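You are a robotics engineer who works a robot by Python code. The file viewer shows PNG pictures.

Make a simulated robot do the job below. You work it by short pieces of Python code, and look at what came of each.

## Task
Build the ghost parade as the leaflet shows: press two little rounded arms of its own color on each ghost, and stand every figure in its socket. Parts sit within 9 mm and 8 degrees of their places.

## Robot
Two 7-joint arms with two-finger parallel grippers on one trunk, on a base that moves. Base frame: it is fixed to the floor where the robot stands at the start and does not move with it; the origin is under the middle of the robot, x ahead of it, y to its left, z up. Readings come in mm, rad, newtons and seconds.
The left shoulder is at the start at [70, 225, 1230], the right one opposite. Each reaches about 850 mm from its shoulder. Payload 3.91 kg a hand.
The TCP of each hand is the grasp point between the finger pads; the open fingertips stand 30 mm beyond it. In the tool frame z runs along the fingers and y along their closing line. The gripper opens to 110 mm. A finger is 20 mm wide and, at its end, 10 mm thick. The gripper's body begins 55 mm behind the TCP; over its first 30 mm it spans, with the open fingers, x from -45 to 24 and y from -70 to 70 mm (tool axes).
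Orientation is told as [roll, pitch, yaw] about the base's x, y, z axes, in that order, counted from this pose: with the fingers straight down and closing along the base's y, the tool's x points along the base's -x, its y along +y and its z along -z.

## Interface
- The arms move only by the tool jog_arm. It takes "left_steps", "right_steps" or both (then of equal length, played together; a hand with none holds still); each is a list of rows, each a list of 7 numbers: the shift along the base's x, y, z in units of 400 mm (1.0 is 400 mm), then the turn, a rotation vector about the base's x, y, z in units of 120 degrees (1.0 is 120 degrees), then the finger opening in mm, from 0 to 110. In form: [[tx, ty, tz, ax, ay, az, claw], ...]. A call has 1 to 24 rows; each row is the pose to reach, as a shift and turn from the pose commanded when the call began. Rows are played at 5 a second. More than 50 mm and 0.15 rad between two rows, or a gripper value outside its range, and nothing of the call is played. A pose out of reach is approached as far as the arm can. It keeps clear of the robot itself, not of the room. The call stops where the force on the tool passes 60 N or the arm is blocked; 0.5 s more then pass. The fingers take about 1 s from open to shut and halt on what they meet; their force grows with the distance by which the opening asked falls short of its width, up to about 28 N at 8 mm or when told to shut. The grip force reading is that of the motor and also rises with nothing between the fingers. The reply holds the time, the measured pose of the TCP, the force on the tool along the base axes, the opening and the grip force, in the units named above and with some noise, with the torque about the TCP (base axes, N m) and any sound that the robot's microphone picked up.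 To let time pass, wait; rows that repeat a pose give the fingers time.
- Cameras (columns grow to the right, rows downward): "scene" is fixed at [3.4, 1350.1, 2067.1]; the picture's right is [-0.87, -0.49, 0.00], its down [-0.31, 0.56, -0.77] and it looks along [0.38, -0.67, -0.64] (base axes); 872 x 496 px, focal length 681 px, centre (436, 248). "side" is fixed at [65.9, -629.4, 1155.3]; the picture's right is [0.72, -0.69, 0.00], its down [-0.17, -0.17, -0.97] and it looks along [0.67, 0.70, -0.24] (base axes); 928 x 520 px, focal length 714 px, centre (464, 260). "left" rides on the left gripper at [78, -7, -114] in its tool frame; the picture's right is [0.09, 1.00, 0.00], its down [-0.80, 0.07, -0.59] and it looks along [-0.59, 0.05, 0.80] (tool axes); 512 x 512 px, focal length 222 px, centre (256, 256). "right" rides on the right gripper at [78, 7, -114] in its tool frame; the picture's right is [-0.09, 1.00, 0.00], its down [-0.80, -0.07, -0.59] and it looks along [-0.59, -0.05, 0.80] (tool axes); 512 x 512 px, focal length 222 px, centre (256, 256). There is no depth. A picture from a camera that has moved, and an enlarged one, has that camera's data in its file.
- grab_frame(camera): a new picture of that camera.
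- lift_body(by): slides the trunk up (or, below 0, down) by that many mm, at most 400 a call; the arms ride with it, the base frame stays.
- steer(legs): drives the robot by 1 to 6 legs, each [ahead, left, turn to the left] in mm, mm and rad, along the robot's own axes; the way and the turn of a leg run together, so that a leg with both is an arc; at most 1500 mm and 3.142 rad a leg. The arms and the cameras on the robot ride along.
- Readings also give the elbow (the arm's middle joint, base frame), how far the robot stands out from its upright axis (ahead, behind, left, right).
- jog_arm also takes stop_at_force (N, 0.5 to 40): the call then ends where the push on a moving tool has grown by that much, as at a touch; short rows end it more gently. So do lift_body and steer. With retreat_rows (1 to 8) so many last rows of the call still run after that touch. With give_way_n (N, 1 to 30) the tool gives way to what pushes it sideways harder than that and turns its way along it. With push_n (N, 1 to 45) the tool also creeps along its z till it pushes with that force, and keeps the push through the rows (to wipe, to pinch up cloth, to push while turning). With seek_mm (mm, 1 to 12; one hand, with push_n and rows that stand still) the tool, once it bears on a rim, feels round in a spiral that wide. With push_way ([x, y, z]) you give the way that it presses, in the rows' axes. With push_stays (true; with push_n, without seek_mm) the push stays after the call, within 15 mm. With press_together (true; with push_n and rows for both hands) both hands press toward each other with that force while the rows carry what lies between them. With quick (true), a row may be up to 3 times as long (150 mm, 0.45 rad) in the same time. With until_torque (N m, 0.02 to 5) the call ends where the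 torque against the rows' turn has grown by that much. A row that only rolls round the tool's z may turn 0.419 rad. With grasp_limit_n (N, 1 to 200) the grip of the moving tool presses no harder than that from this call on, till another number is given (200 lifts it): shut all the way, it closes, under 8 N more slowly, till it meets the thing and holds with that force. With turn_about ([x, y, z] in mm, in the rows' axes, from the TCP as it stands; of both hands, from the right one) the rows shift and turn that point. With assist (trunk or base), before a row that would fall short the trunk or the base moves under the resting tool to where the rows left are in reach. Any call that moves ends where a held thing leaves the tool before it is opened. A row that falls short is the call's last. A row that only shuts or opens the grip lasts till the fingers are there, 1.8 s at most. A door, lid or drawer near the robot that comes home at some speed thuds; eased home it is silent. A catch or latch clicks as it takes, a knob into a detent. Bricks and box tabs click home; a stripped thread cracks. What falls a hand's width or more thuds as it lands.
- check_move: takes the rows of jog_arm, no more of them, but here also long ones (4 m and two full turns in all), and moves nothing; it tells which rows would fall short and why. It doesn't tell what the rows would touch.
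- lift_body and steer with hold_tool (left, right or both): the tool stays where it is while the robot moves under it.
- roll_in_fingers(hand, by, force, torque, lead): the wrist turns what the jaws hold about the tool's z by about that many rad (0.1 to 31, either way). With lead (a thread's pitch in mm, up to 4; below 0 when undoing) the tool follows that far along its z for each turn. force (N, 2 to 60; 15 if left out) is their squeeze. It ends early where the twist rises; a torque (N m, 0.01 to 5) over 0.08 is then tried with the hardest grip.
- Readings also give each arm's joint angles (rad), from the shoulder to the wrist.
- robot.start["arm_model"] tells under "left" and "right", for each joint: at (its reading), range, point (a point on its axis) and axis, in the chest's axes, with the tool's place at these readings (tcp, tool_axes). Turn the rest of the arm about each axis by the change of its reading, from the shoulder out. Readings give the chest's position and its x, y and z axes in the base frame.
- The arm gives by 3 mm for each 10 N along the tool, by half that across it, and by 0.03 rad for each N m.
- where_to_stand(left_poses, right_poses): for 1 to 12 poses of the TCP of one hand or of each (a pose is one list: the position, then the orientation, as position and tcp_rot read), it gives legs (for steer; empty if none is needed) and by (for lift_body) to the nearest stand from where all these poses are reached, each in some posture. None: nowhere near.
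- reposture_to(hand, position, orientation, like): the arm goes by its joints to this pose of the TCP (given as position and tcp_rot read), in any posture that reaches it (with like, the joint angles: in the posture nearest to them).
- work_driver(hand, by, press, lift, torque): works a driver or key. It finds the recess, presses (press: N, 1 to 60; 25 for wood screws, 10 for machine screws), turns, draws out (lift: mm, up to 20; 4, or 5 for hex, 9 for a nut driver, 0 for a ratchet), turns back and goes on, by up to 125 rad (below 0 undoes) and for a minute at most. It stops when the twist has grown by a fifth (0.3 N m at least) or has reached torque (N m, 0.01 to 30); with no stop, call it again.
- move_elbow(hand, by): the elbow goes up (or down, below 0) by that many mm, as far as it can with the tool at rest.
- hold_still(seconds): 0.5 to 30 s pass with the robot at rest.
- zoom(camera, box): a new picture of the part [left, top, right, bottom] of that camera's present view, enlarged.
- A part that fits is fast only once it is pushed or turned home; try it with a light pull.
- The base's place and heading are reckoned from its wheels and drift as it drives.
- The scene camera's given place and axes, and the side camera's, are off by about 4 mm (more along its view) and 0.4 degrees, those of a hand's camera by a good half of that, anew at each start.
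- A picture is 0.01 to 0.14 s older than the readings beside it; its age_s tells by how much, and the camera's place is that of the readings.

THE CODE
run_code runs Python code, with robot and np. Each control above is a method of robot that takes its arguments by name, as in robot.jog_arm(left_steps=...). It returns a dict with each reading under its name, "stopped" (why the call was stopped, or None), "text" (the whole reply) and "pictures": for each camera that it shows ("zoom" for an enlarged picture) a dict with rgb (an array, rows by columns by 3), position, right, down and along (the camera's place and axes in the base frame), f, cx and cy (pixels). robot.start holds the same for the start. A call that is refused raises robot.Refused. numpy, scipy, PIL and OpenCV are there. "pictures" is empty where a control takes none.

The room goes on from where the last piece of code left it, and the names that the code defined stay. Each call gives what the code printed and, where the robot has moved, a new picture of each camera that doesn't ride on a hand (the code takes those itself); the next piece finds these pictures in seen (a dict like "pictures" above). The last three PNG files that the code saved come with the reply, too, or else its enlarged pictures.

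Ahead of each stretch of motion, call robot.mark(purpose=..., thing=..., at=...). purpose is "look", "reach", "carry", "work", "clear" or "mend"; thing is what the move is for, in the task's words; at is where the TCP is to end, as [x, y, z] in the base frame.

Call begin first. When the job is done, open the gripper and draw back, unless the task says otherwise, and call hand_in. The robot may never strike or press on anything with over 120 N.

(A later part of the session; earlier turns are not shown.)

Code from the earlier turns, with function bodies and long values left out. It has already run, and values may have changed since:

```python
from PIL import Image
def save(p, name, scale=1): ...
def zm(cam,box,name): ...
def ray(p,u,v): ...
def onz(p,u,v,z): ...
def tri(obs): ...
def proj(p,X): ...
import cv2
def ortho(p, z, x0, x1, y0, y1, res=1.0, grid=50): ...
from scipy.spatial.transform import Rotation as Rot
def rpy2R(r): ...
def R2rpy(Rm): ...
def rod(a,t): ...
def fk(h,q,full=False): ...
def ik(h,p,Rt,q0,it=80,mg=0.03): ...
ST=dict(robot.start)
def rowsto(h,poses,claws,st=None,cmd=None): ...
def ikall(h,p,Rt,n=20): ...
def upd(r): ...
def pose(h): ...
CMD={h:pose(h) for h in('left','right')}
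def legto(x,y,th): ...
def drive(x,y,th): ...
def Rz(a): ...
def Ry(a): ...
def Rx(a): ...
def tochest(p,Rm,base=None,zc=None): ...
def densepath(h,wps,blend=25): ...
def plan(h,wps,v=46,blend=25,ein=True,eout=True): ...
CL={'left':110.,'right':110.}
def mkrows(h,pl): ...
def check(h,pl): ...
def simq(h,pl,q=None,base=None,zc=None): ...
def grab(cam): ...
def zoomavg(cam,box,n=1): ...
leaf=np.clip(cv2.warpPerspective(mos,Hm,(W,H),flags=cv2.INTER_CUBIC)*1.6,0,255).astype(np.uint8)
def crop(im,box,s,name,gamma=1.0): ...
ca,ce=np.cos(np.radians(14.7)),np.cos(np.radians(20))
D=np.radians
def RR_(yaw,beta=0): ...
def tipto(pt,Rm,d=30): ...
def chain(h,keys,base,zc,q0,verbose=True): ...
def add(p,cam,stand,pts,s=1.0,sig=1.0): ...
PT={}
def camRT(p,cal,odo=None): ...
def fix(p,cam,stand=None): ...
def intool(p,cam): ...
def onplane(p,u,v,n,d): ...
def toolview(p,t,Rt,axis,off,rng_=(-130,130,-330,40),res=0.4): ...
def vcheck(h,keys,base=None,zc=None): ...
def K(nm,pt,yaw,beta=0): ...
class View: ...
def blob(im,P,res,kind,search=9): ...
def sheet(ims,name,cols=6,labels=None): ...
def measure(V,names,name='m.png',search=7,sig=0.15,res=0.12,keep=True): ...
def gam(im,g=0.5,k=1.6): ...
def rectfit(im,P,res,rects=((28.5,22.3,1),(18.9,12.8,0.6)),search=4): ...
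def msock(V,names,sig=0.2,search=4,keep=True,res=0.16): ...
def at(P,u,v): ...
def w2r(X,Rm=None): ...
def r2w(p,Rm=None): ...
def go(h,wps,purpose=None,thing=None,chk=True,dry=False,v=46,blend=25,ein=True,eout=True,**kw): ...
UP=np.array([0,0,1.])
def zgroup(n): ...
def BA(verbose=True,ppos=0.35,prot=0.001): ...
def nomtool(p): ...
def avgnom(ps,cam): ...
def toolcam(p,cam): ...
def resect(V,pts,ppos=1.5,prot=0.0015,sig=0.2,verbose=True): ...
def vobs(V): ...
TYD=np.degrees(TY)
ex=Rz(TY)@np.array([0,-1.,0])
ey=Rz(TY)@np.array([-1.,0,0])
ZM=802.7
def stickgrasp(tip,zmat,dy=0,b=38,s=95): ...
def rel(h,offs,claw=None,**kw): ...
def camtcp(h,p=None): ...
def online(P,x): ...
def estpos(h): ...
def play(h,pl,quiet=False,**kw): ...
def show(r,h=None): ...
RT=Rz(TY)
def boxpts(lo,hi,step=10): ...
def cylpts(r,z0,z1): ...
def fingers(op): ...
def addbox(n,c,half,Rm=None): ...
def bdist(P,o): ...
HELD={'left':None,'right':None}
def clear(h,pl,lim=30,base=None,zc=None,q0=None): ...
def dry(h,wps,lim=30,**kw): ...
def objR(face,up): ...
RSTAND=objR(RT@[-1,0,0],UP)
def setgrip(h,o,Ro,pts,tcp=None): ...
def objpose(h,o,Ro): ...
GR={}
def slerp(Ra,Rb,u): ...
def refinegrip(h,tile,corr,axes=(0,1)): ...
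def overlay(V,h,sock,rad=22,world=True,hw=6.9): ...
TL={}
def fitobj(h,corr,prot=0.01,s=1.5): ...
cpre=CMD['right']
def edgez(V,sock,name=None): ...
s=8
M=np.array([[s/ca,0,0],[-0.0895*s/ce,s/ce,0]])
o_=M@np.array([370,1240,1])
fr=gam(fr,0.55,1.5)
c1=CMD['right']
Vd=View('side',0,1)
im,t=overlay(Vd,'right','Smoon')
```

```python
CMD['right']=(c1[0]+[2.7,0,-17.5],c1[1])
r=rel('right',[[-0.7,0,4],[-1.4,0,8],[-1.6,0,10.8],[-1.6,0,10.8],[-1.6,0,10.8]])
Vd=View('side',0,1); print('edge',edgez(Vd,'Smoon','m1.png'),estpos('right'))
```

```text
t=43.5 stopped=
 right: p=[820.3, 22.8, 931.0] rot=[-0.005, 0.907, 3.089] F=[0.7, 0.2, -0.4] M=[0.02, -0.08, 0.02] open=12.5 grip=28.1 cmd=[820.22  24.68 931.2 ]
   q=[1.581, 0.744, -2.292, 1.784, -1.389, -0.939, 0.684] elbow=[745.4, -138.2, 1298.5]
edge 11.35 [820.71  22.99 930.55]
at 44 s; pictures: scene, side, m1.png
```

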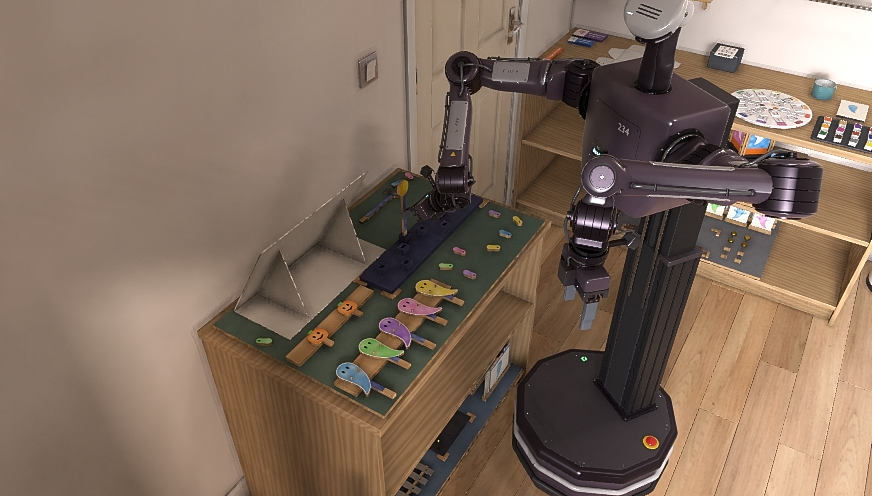

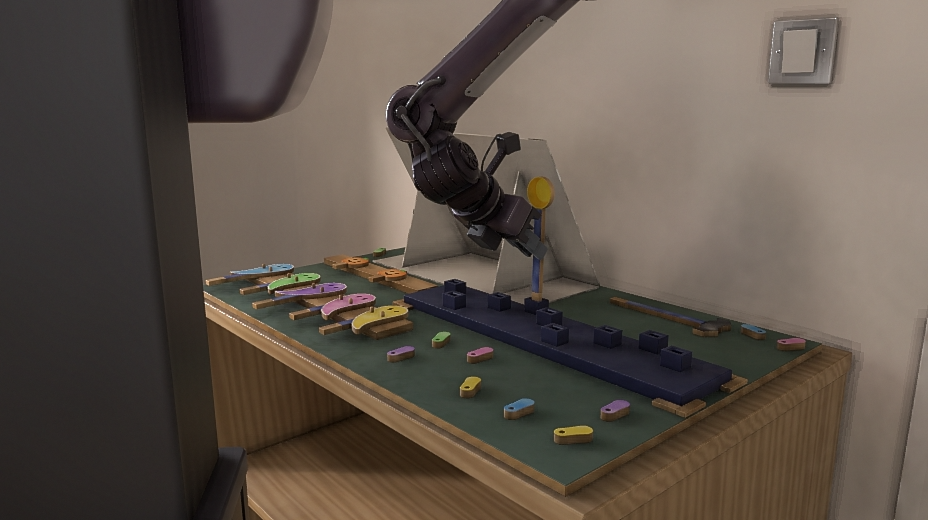

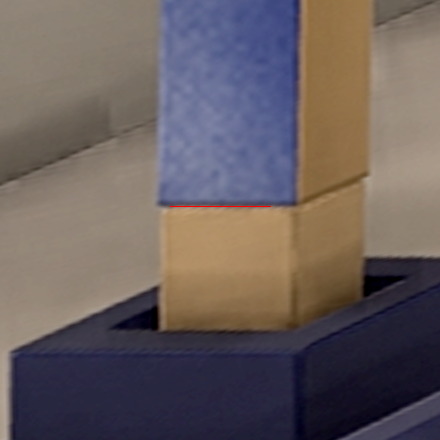

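```python
robot.mark(purpose='work',thing='moon',at=[819.5,24.7,929])
r=rel('right',[[-0.5,0,-1.5],[-0.8,0.3,-2.8]],quiet=True); print(ST['right_contact_force'])
HELD['right']=None
def addfig(n,sock,top,hw,z0=0,front=4): addbox(n,PT[sock]+[-(front-4)/2,0,(z0+top)/2-20],[(front+4)/2+2,hw+2,(top-z0)/2])
addfig('moonstick','Smoon',155,7); addfig('moonhead','Smoon',201,23,155)
X0,Rw0=r2w(*CMD['right'])
robot.mark(purpose='clear',thing='moon',at=[float(x) for x in w2r(X0+[-50,0,15])])
r=rel('right',[[0,0,0]],34,quiet=True)
pg,Rg=stickgrasp(PT['aTip'],ZM-1.3)
wp=[(X0+[-50,0,15],Rw0,34,20),(np.array([830,-110,965.]),slerp(Rw0,Rg,0.5),34,60),(pg+[-10,-5,55],Rg,32,30),(pg+[0,0,14],Rg,30)]
pl=dry('right',wp)
```

```text
[0.4, -0.1, 0.8]
19 every row is in reach
  rows 19 clear: {'fing-cab': (13, 18), 'fing-moonstick': (14, 0), 'fing-moonhead': (27, 4), 'body-moonhead': (27, 5)} q_end [ 1.03  1.1  -2.18  0.63  0.27  0.86  1.5 ]
at 45 s; pictures: scene, side
```

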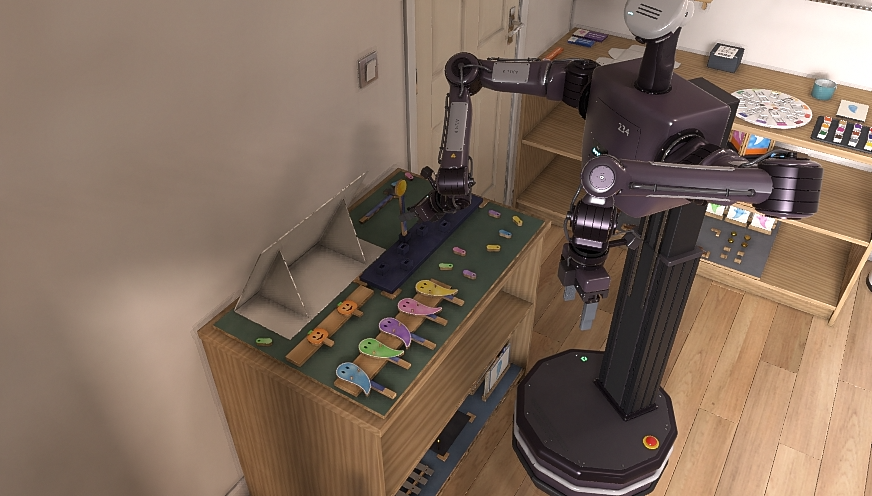

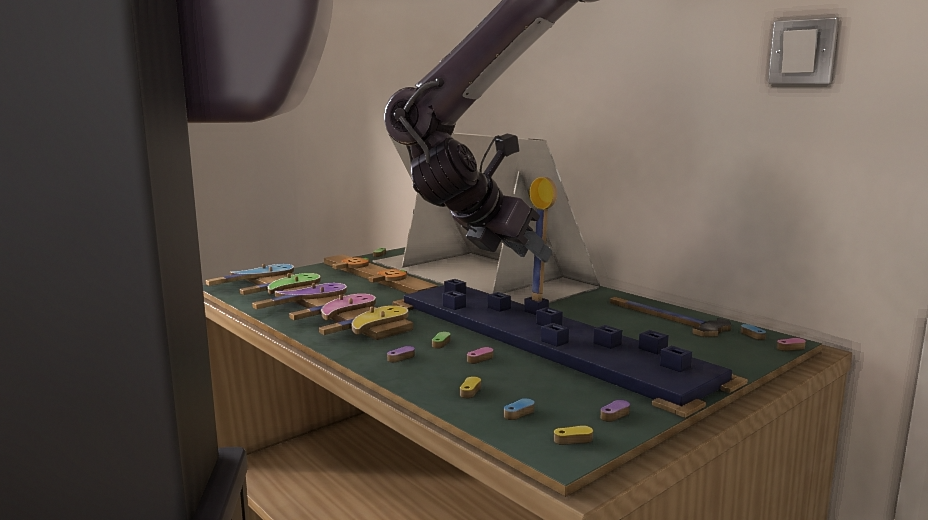

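```python
r=go('right',wp,'reach','bat')
V5=View('right',2); Vd=View('side',0,1); Vs=View('scene',0,1)
ims=[];PP={}
for V in(V5,Vs,Vd):
    im,P=V.patch(PT['aTip']+ex*15,25,0.125,ex,ey,n=2); PP[V.cam]=P
    for q in(80,320): cv2.drawMarker(im,(q,200),(255,255,0),0,8,1)
    ims.append(im)
sheet(ims,'m2.png',3); save(V5.p,'a.png',2)
def standview(V,sock,hgt=210,w=120,res=0.3):
    X=PT[sock]+RT@[-4,0,hgt/2-20]; im,P=V.patch(X,hgt/2+10,res,ex,(0,0,-1),n=1); n=im.shape[0]; c=n//2
    for y in range(0,n,8): cv2.line(im,(c,y),(c,y+2),(255,255,0),1)
    return gam(im,0.7,1.3)[:,c-int(w/2/res):c+int(w/2/res)]
sheet([standview(Vd,'Smoon'),standview(Vs,'Smoon')],'m1.png'); print(edgez(Vd,'Smoon'))
```

```text
t=51.0 stopped=
 right: p=[1010.2, -112.3, 844.8] rot=[0.0, -0.664, 1.521] F=[0.3, 0.4, 0.3] M=[-0.04, -0.03, 0.05] open=29.9 grip=0.0 cmd=[1009.66 -109.99  845.2 ]
   q=[0.983, 1.152, -1.946, 0.679, -0.009, 0.86, 1.229] elbow=[726.2, -275.3, 1228.2]
10.75
at 51 s; pictures: scene, side, m2.png, a.png, m1.png
```

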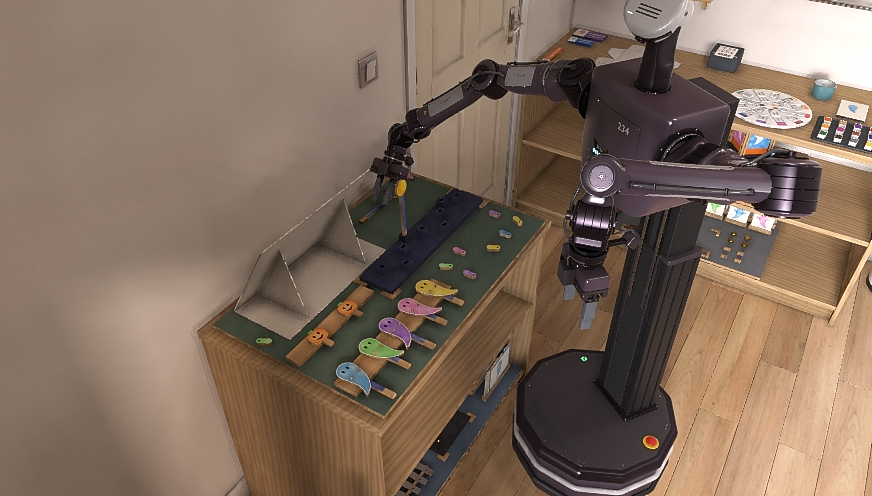

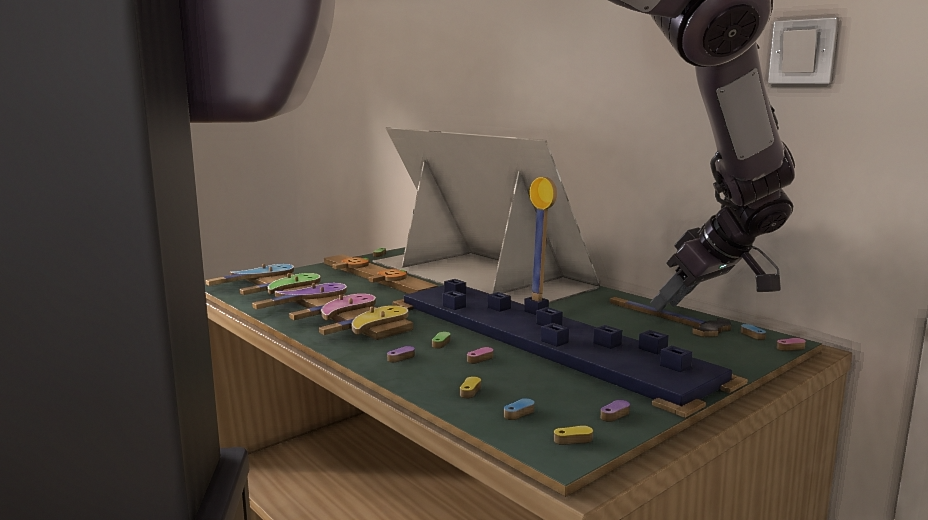

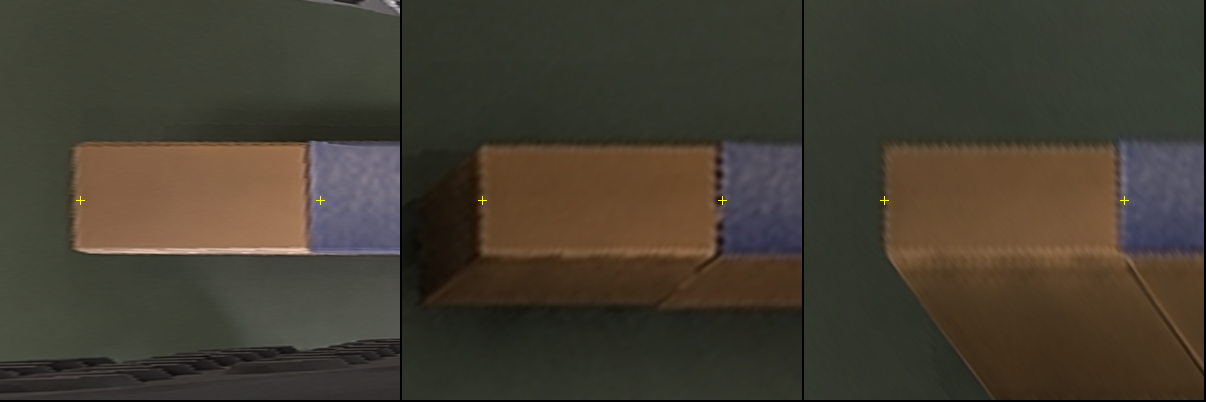

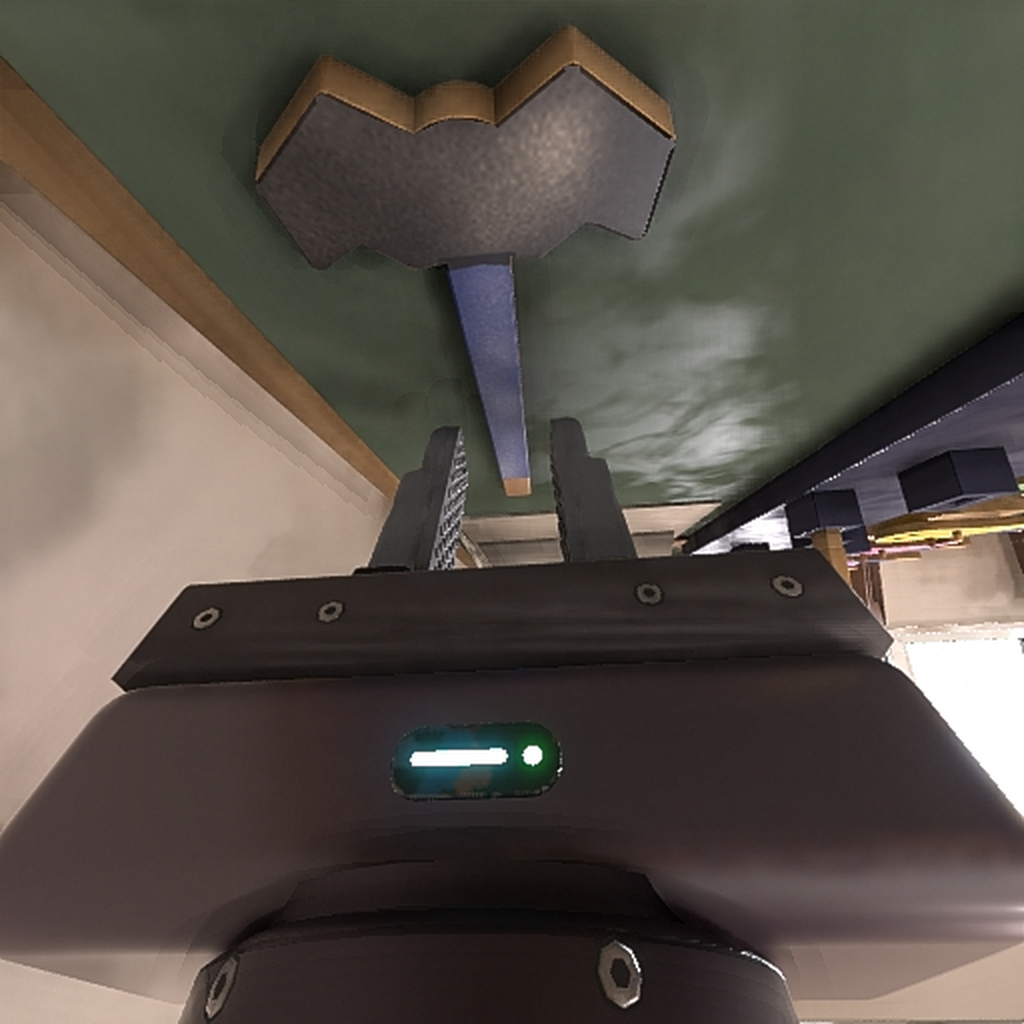

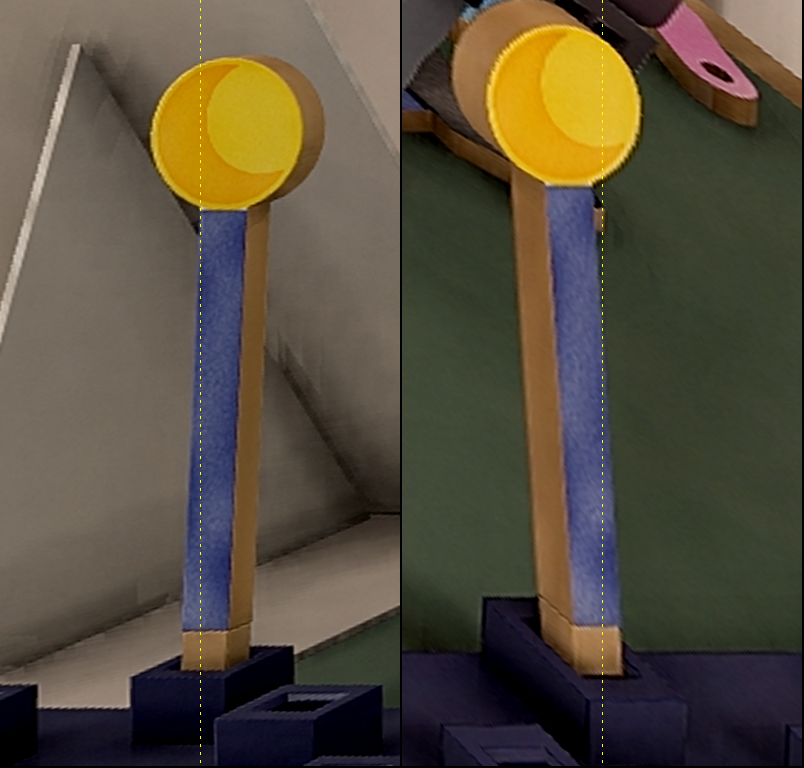

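```python
V5.obs('aTip',at(PP['right'],74,197),0.2); V5.obs('aB',at(PP['right'],309,196.5),0.2)
robot.mark(purpose='reach',thing='bat',at=[float(x) for x in w2r(pg)])
r=rel('right',[[0.3,0,-z] for z in(4.5,8.5,11,12.5,13.5)],stop_at_force=3)
up=0.6 if r['stopped'] else 0
r=rel('right',[[0,0,up]],0)
V6=View('right',2); t=V6.tile(PT['aTip']+ex*40,30,2); save(t,'m1.png',2)
Vd=View('side',0,1); Vs=View('scene',0,1); ims=[]
for V in(Vs,Vd):
    im,P=V.patch(PT['aTip']+ex*15,25,0.125,ex,ey,n=2)
    for q in(80,320): cv2.drawMarker(im,(q,200),(255,255,0),0,8,1)
    ims.append(im)
sheet(ims,'m2.png')
BAT=np.vstack([boxpts([-4,-7,0],[4,7,165]),boxpts([-4,-36,160],[4,36,197])])
Rg=r2w(*CMD['right'])[1]
Ro=objR(UP,np.cross(Rg[:,1],UP)*np.sign(np.cross(Rg[:,1],UP)@ex))
setgrip('right',PT['aTip']+[0,0,-4],Ro,BAT); a,Ra=GR['right']; tc=toolcam(t,'right')
print(a,'pred',proj(tc,a+Ra@[4,-6.9,0])*2,proj(tc,a+Ra@[4,-7,30])*2)
```

```text
t=52.3 stopped=
 right: p=[1010.8, -112.4, 833.4] rot=[0.0, -0.664, 1.521] F=[-1.0, -0.4, 0.5] M=[0.02, 0.03, 0.03] open=29.9 grip=0.0 cmd=[1009.96 -109.99  831.7 ]
   q=[0.915, 1.101, -1.902, 0.595, 0.019, 0.885, 1.241] elbow=[725.1, -270.6, 1213.8]
t=53.3 stopped=
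 right: p=[1009.7, -110.9, 831.3] rot=[0.002, -0.664, 1.519] F=[-0.6, -0.6, 0.2] M=[-0.01, -0.01, -0.01] open=13.1 grip=27.9 cmd=[1009.96 -109.99  831.7 ]
   q=[0.913, 1.094, -1.901, 0.586, 0.019, 0.888, 1.243] elbow=[722.8, -269.6, 1212.4]
[-74.     0.3   89.57] pred [468.12 663.58] [439.52 574.56]
at 53 s; pictures: scene, side, m1.png, m2.png
```

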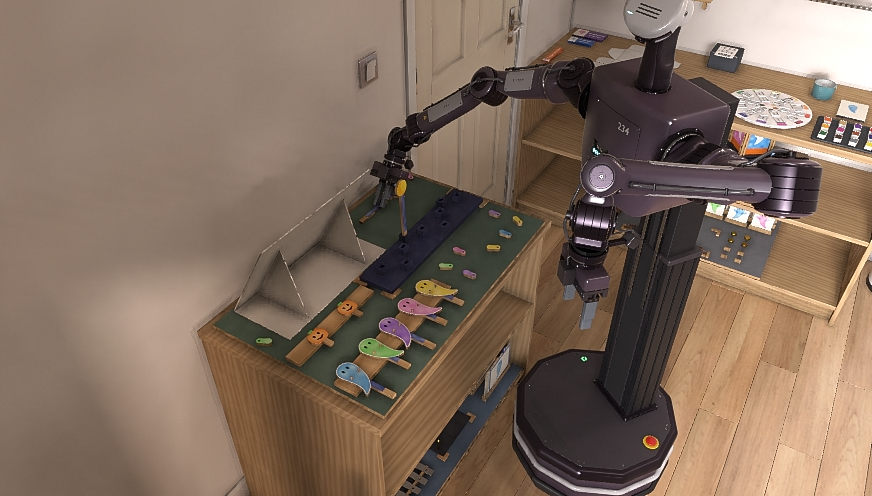

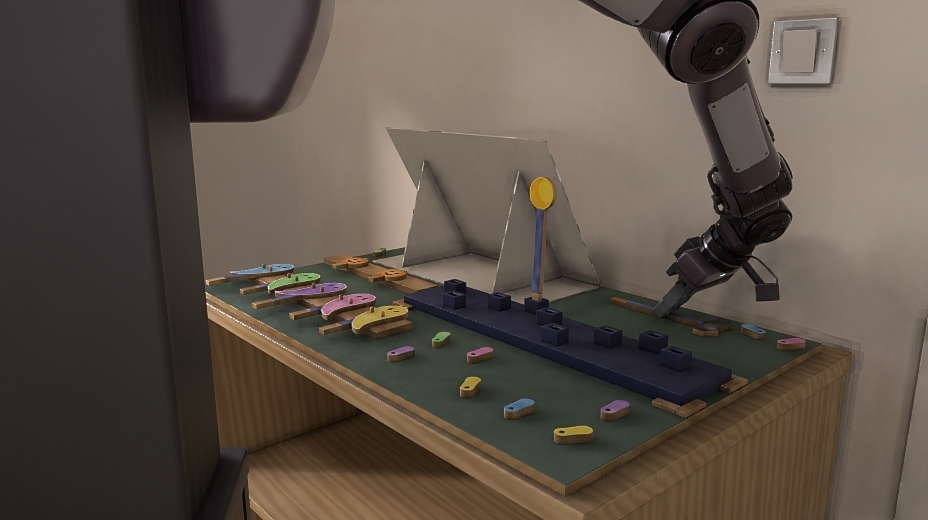

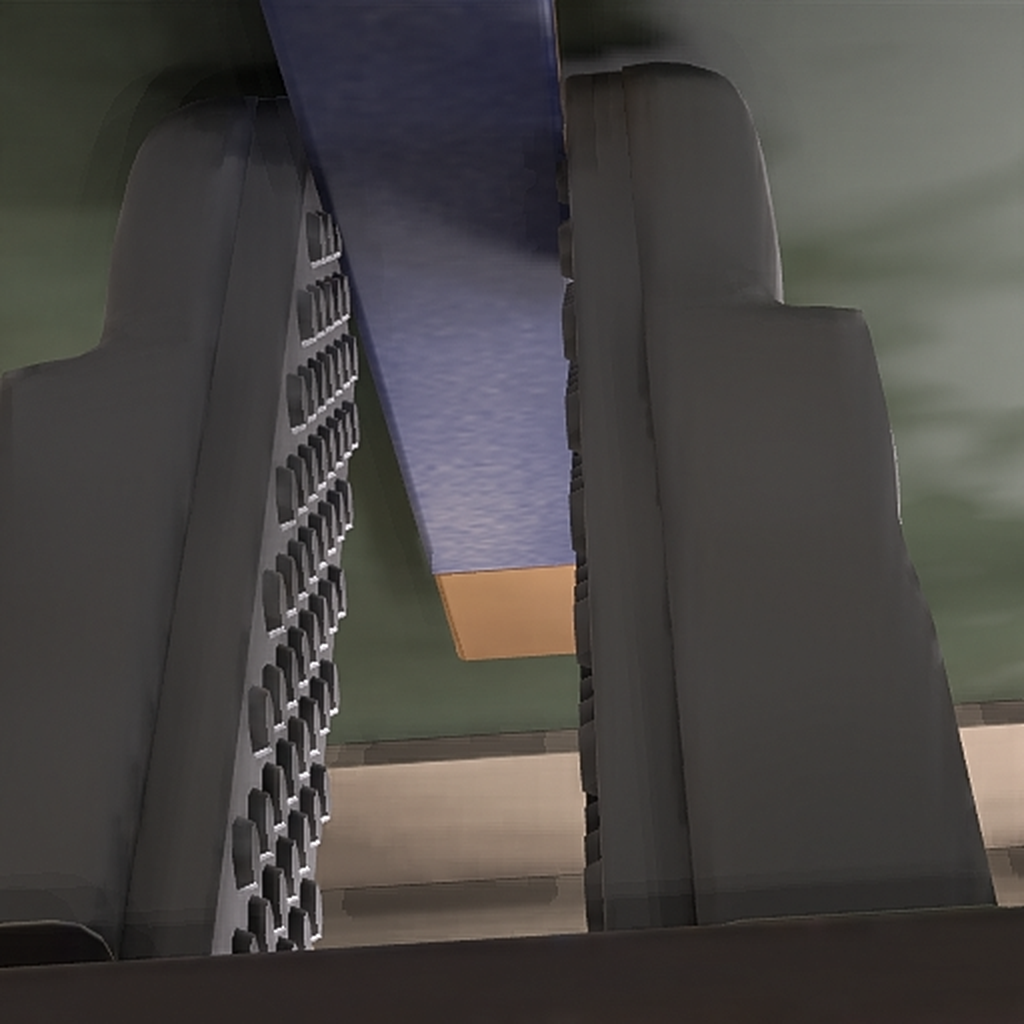

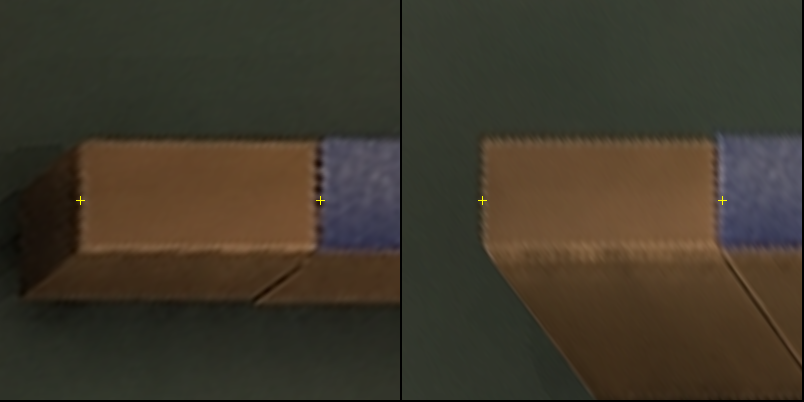

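```python
refinegrip('right',t,[([4,-6.9,0],(231,330)),([4,-7,30],(216.5,287))])
X0,Rw0=r2w(*CMD['right'])
ph,Rh=objpose('right',PT['Sbat']+[-0.5,0,8],RSTAND)
wp=[(X0+[-10,0,55],Rw0,0,30),(ph+[45,15,35],slerp(Rw0,Rh,0.75),0,40),(ph,Rh,0)]
pl=dry('right',wp)
```

```text
grip shift [-0.22 -0.55  0.  ] res [ 0.1  0.9 -0.1 -0.8] -> [-73.86  -0.25  89.74]
18 every row is in reach
  rows 18 clear: {'held-Sbat': (8, 17), 'fing-cab': (21, 0), 'held-cab': (22, 0), 'held-plate': (28, 17), 'held-Spurple': (29, 15)} q_end [ 1.04  1.81 -2.04  2.28  0.29 -1.18 -1.16]
at 53 s; pictures: scene, side
```

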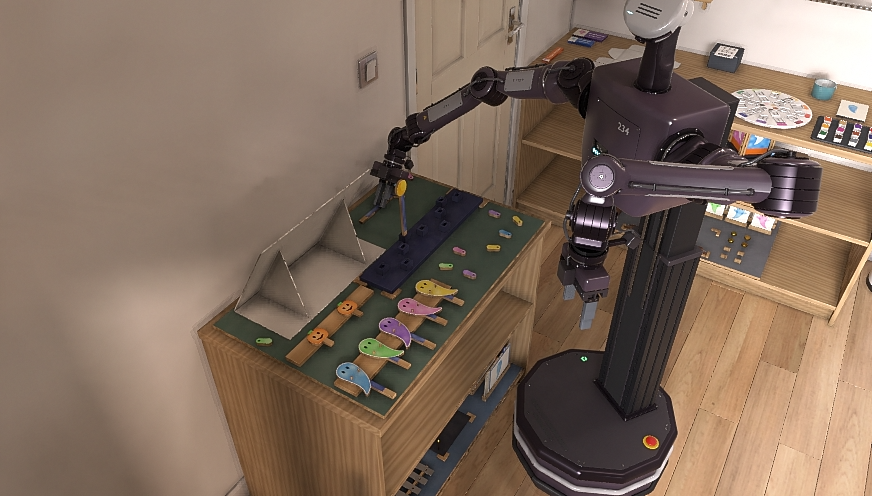

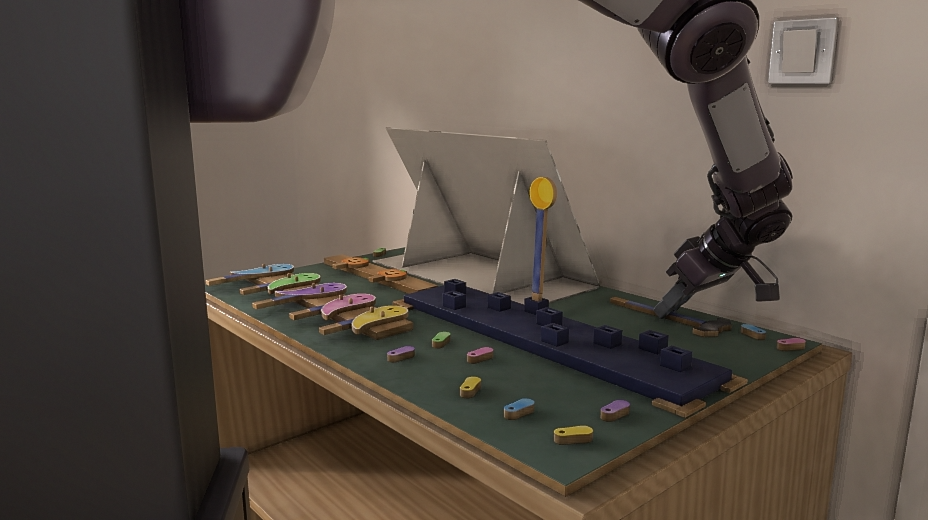

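```python
r=go('right',wp,'carry','bat')
V7=View('right',2); Vd=View('side',0,1); Vs=View('scene',0,1)
im,TL['right']=overlay(V7,'right','Sbat'); Image.fromarray(im).save('m1.png')
def standview(V,sock,hgt=210,w=120,res=0.3,z0=-20):
    X=PT[sock]+RT@[-4,0,hgt/2+z0]; im,P=V.patch(X,hgt/2+10,res,ex,(0,0,-1),n=1); n=im.shape[0]; c=n//2
    im=gam(im,0.7,1.3)
    for y in range(0,n,10):
        for s in(-7,7): cv2.line(im,(int(c+s/res),y),(int(c+s/res),y+1),(0,255,0),1)
    return im[:,c-int(w/2/res):c+int(w/2/res)]
sheet([standview(Vd,'Sbat',res=0.2,z0=-5),standview(Vs,'Sbat',res=0.2,z0=-5)],'m2.png')
```

```text
t=58.2 stopped=
 right: p=[810.4, -181.7, 961.0] rot=[0.002, 0.909, 3.092] F=[0.9, 0.2, -0.3] M=[0.0, -0.01, 0.01] open=13.0 grip=28.5 cmd=[ 809.51 -179.01  962.31]
   q=[0.897, 1.803, -1.95, 2.276, 0.353, -1.171, -1.168] elbow=[655.9, -419.4, 1337.7]
at 58 s; pictures: scene, side, m1.png, m2.png
```

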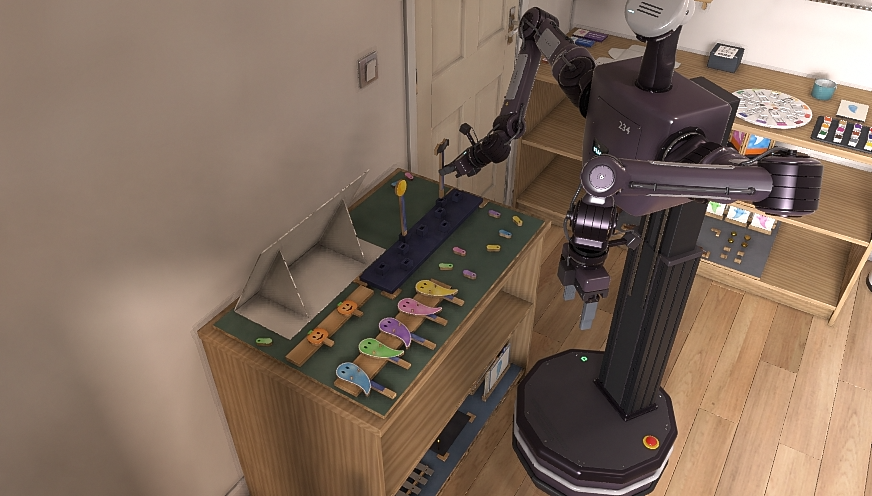

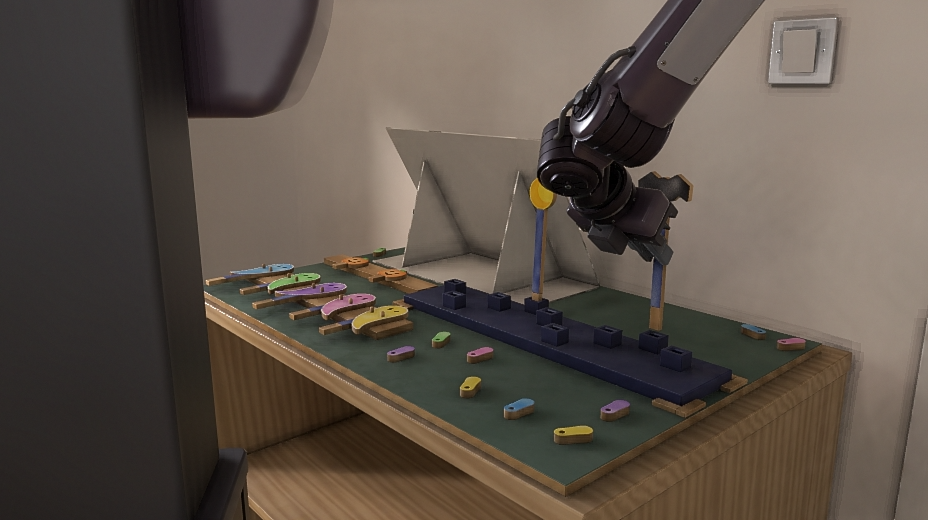

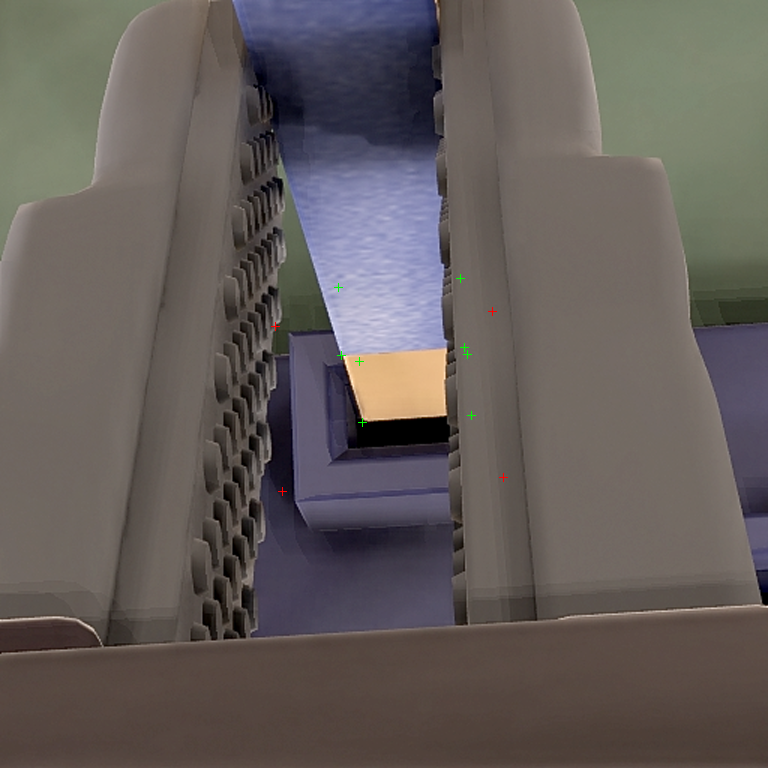

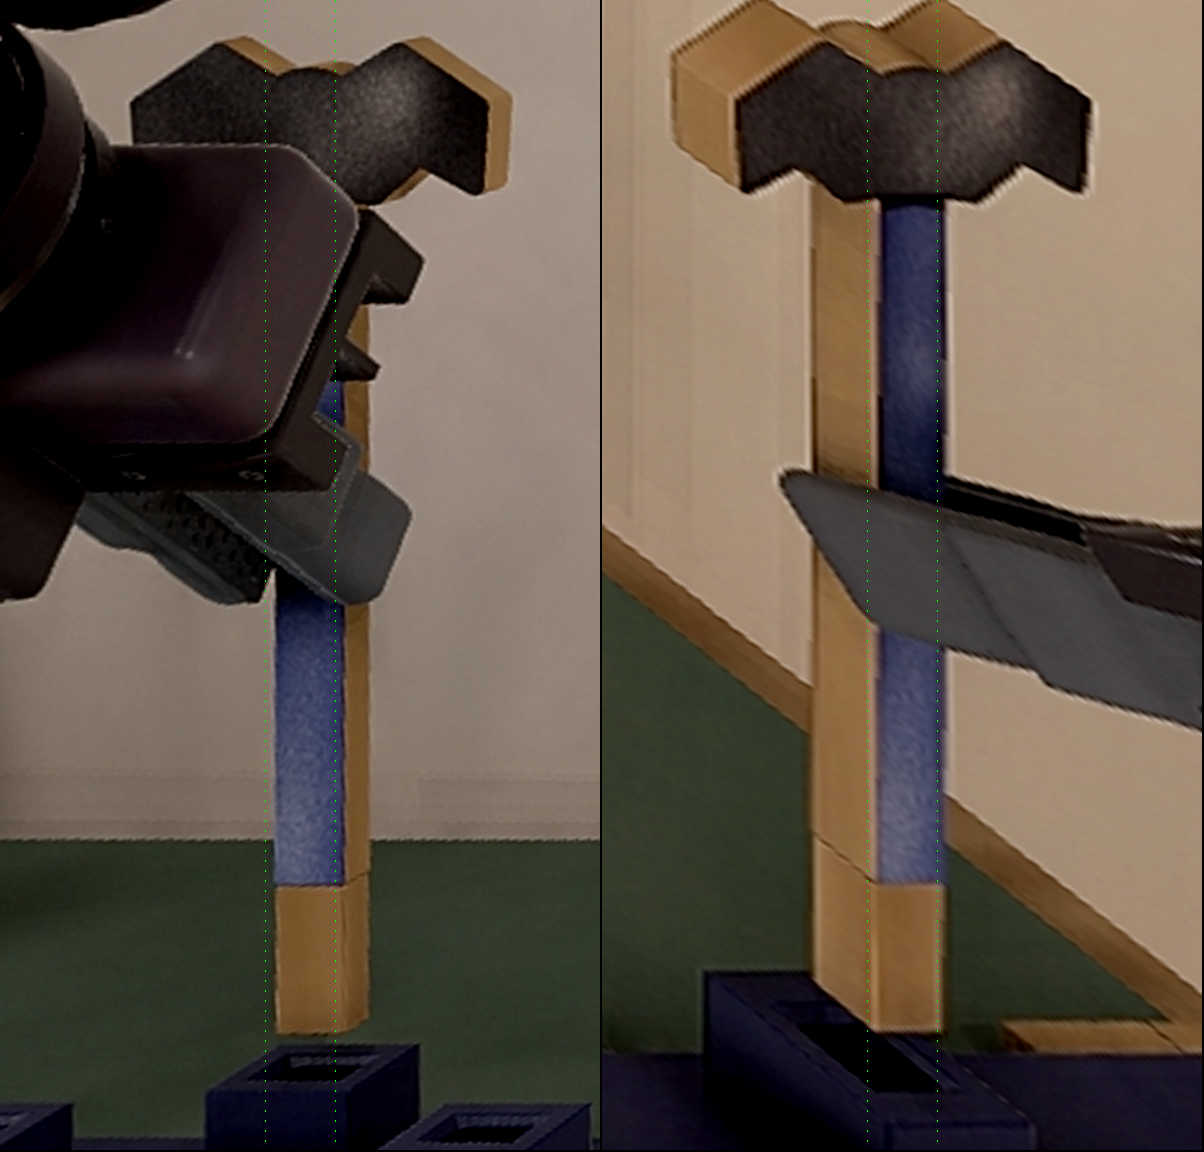

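```python
def insert(h,thing,dxy,gap,F=6):
    c0=CMD[h]; zs=[min(3,gap/2),gap-1]+[gap+z for z in(2,6,10,14,17,19,20.5,22,23.5,25)]
    robot.mark(purpose='carry',thing=thing,at=[float(x) for x in c0[0]+[*dxy,-gap-20]])
    r=rel(h,[[dxy[0],dxy[1],-z] for z in zs],stop_at_force=F)
    print('depth',round(c0[0][2]-gap-CMD[h][0][2],1)); return r
r=insert('right','bat',[0.0,1.8],8)
Vd=View('side',0,1); Vs=View('scene',0,1); print(edgez(Vd,'Sbat'))
sheet([standview(Vd,'Sbat',res=0.25),standview(Vs,'Sbat',res=0.25)],'m2.png')
```

```text
t=61.1 stopped=stopped in row 12 (right hand): the force on the tool changed by as much as was asked; the commanded pose now 
 right: p=[809.2, -179.4, 932.4] rot=[0.0, 0.907, 3.087] F=[0.9, -0.9, 2.4] M=[-0.07, -0.04, 0.0] open=13.0 grip=27.7 cmd=[ 809.51 -177.21  932.45]
   q=[0.834, 1.698, -1.962, 2.196, 0.457, -1.182, -1.185] elbow=[672.1, -404.0, 1320.4]
depth 21.9
9.85
at 61 s; pictures: scene, side, m2.png
```

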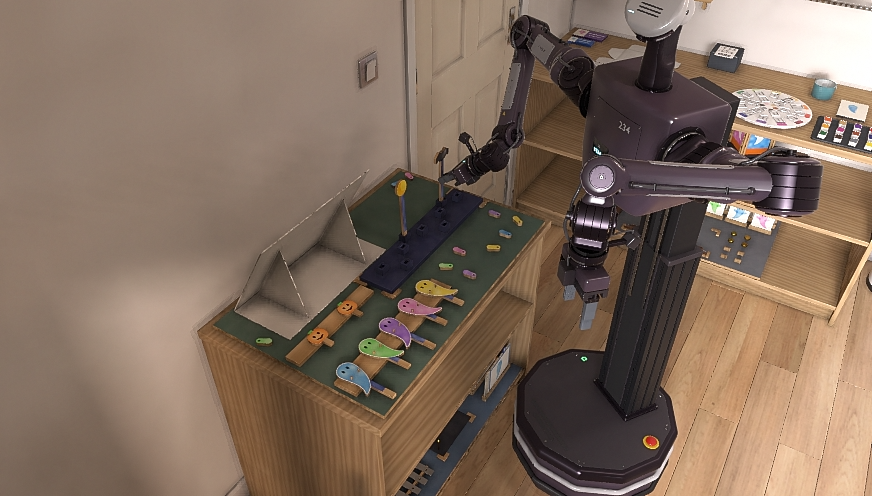

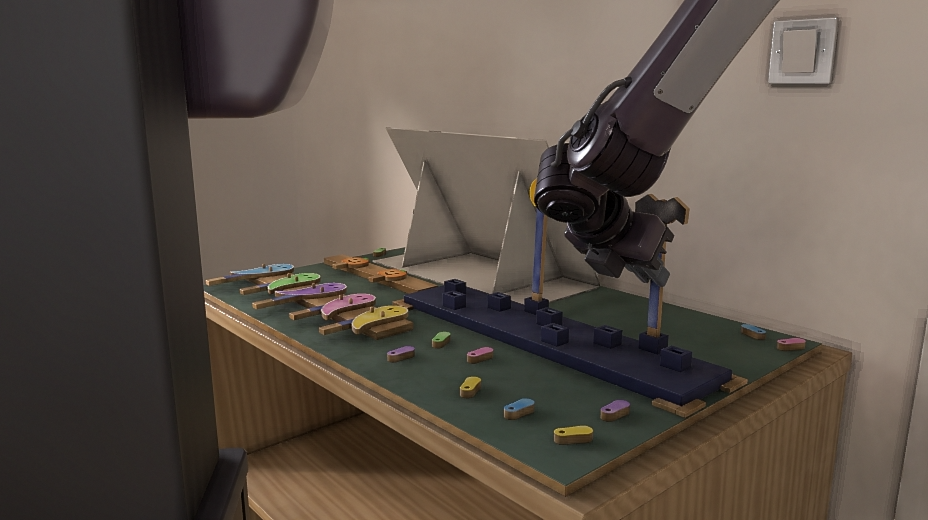

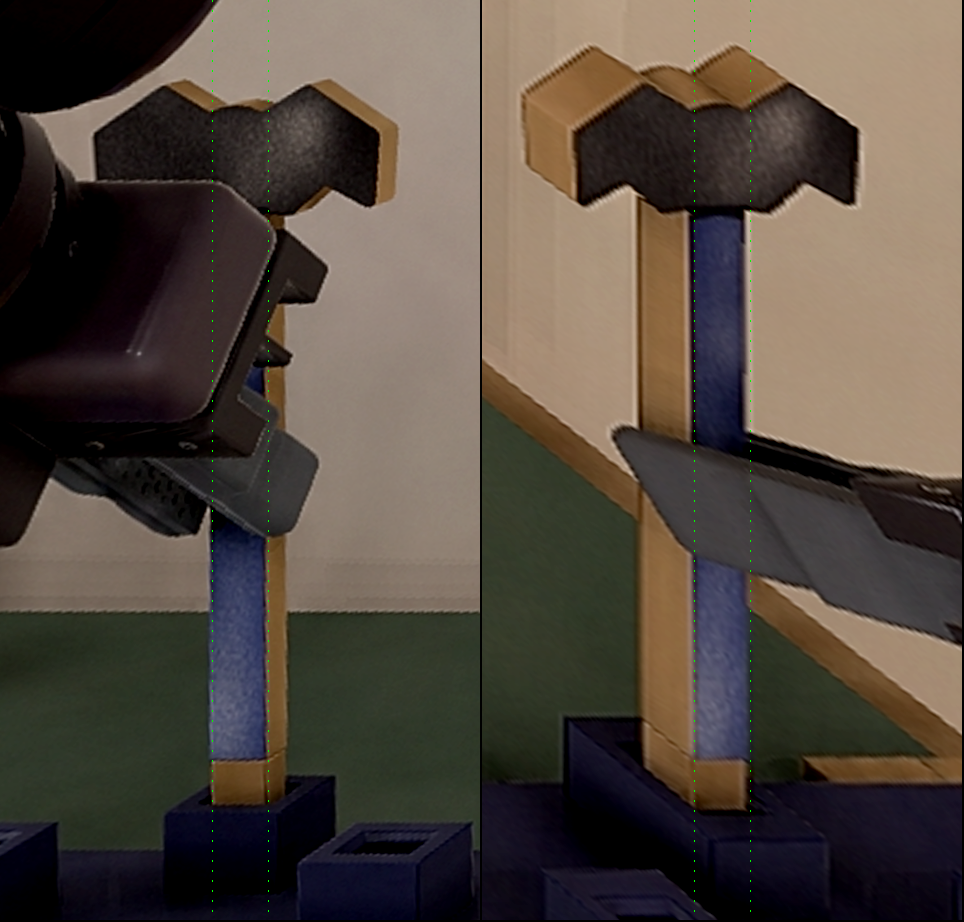

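```python
X0,Rw0=r2w(*CMD['right'])
robot.mark(purpose='clear',thing='bat',at=[float(x) for x in w2r(X0+[-50,0,10])])
r=rel('right',[[0,0,0]],34,quiet=True); HELD['right']=None
addfig('batstick','Sbat',165,7); addfig('bathead','Sbat',198,36,160)
Rt_=Rot.from_rotvec(-ex*D(2.6)).as_matrix(); print((Rt_@UP))
pm,Rm_=objpose('right',PT['Smoon']+[-0.3,0.6,-20],Rt_@RSTAND)
wp=[(X0+[-45,5,8],Rw0,34,25),(pm+[-50,-5,8],Rm_,34,25),(pm,Rm_,34)]
pl=dry('right',wp)
```

```text
[ 0.05 -0.    1.  ]
8 every row is in reach
  rows 8 clear: {'fing-moonstick': (7, 6), 'fing-batstick': (12, 0), 'fing-moonhead': (28, 7)} q_end [ 0.28  0.8  -0.93  1.76  1.32 -1.44 -2.57]
at 63 s; pictures: scene, side
```

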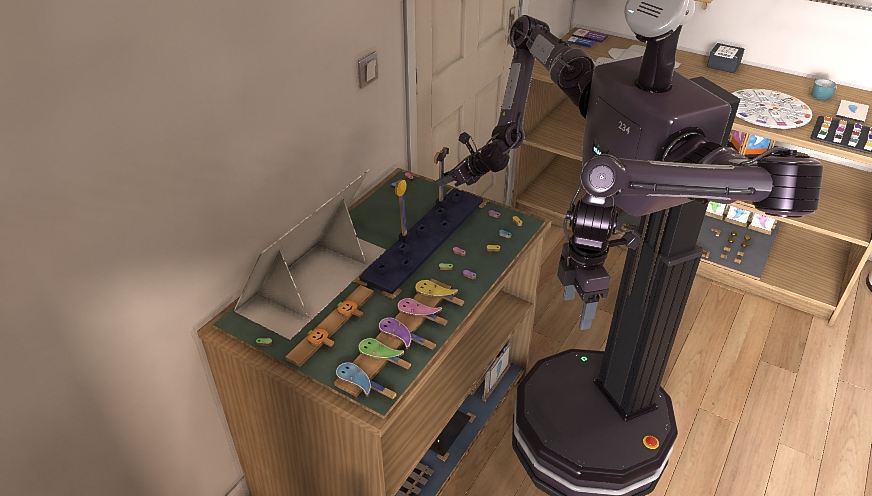

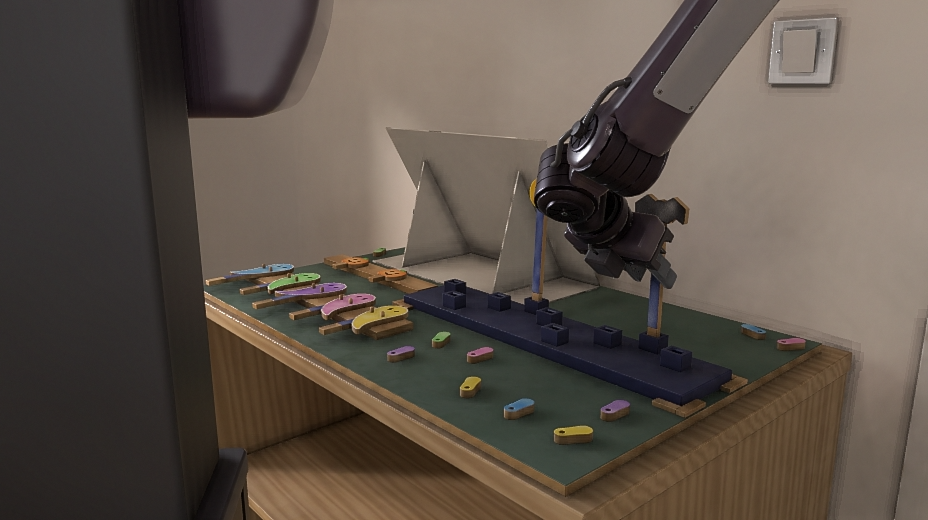

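```python
def multi(h,segs,lim=25,show_q=True):
    """dry-run a chain of waypoint lists"""
    c0,cl0=CMD[h],CL[h]; q=ST[h+'_joint angles']; keys=[]
    for wps in segs:
        w=[(*w2r(x[0],x[1]),*x[2:]) for x in wps]; pl=plan(h,w)
        clear(h,pl,lim,q0=q); q,_=simq(h,pl,q); CMD[h]=(pl[-1][0],pl[-1][1]); CL[h]=pl[-1][2]
        keys+=[('',x[0],x[1]) for x in w]
    CMD[h],CL[h]=c0,cl0
    print('  check:',vcheck(h,keys))
for b in (38,48,55):
    Rm_=Rt_@RR_(180+TYD,90-b); tip=PT['Smoon']+[-0.3,0.6,-20]+Rt_@(RT@[2,0,100]); pm=tip-30*Rm_[:,2]
    s1_=[(X0+[-45,5,12],Rw0,34,25),(pm+[-50,-5,15],Rm_,34,25),(pm,Rm_,34)]
    s2_=[(pm+[-50,0,10],Rm_,34),(np.array([685,-18,870.]),RR_(177),30)]
    s3_=[(np.array([673,242,870.]),RR_(112),30)]
    print(b); multi('right',[s1_,s2_,s3_])
```

```text
38
  rows 8 clear: {'fing-moonstick': (7, 6), 'fing-batstick': (12, 0), 'fing-moonhead': (22, 7)} q_end [ 0.27  0.78 -0.89  1.76  1.36 -1.43 -2.66]
  rows 9 clear: {'fing-moonstick': (8, 0)} q_end [-0.19  0.24 -0.11  1.93  1.   -1.82 -3.  ]
  rows 10 clear: {'fing-lying': (8, 4)} q_end [ 0.58 -0.17 -0.28  0.98  1.2  -1.58 -1.9 ]
  check: every row is in reach
48
  rows 8 clear: {'fing-moonstick': (7, 6), 'fing-batstick': (12, 0), 'fing-moonhead': (14, 7), 'body-moonhead': (23, 7)} q_end [ 0.1   0.64 -0.49  1.8   1.08 -1.48 -2.71]
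  rows 8 clear: {'fing-moonstick': (8, 0)} q_end [-0.19  0.24 -0.11  1.93  1.   -1.82 -3.  ]
  rows 10 clear: {'fing-lying': (8, 4)} q_end [ 0.58 -0.17 -0.28  0.98  1.2  -1.58 -1.9 ]
  check: row 5 (row 5: the arm would meet the robot's body; short by 24.0 mm and 0.122 rad; another posture of the arm reaches the last pose; with assist the robot looks for a place from which the rows are in reach)
55
  rows 8 clear: {'fing-moonstick': (7, 6), 'fing-moonhead': (7, 7), 'fing-batstick': (12, 0), 'body-moonhead': (13, 7)} q_end [ 1.67  0.98 -2.17  1.77 -1.16 -0.6   0.19]
  rows 7 clear: {'fing-moonstick': (8, 0), 'fing-moonhead': (23, 0)} q_end [ 1.5   1.11 -2.15  1.93 -0.98 -0.24  0.16]
  rows 10 clear: {'fing-lying': (8, 4)} q_end [ 1.35  0.29 -1.84  0.99 -1.18  0.    1.27]
  check: every row is in reach
at 63 s; pictures: scene, side
```

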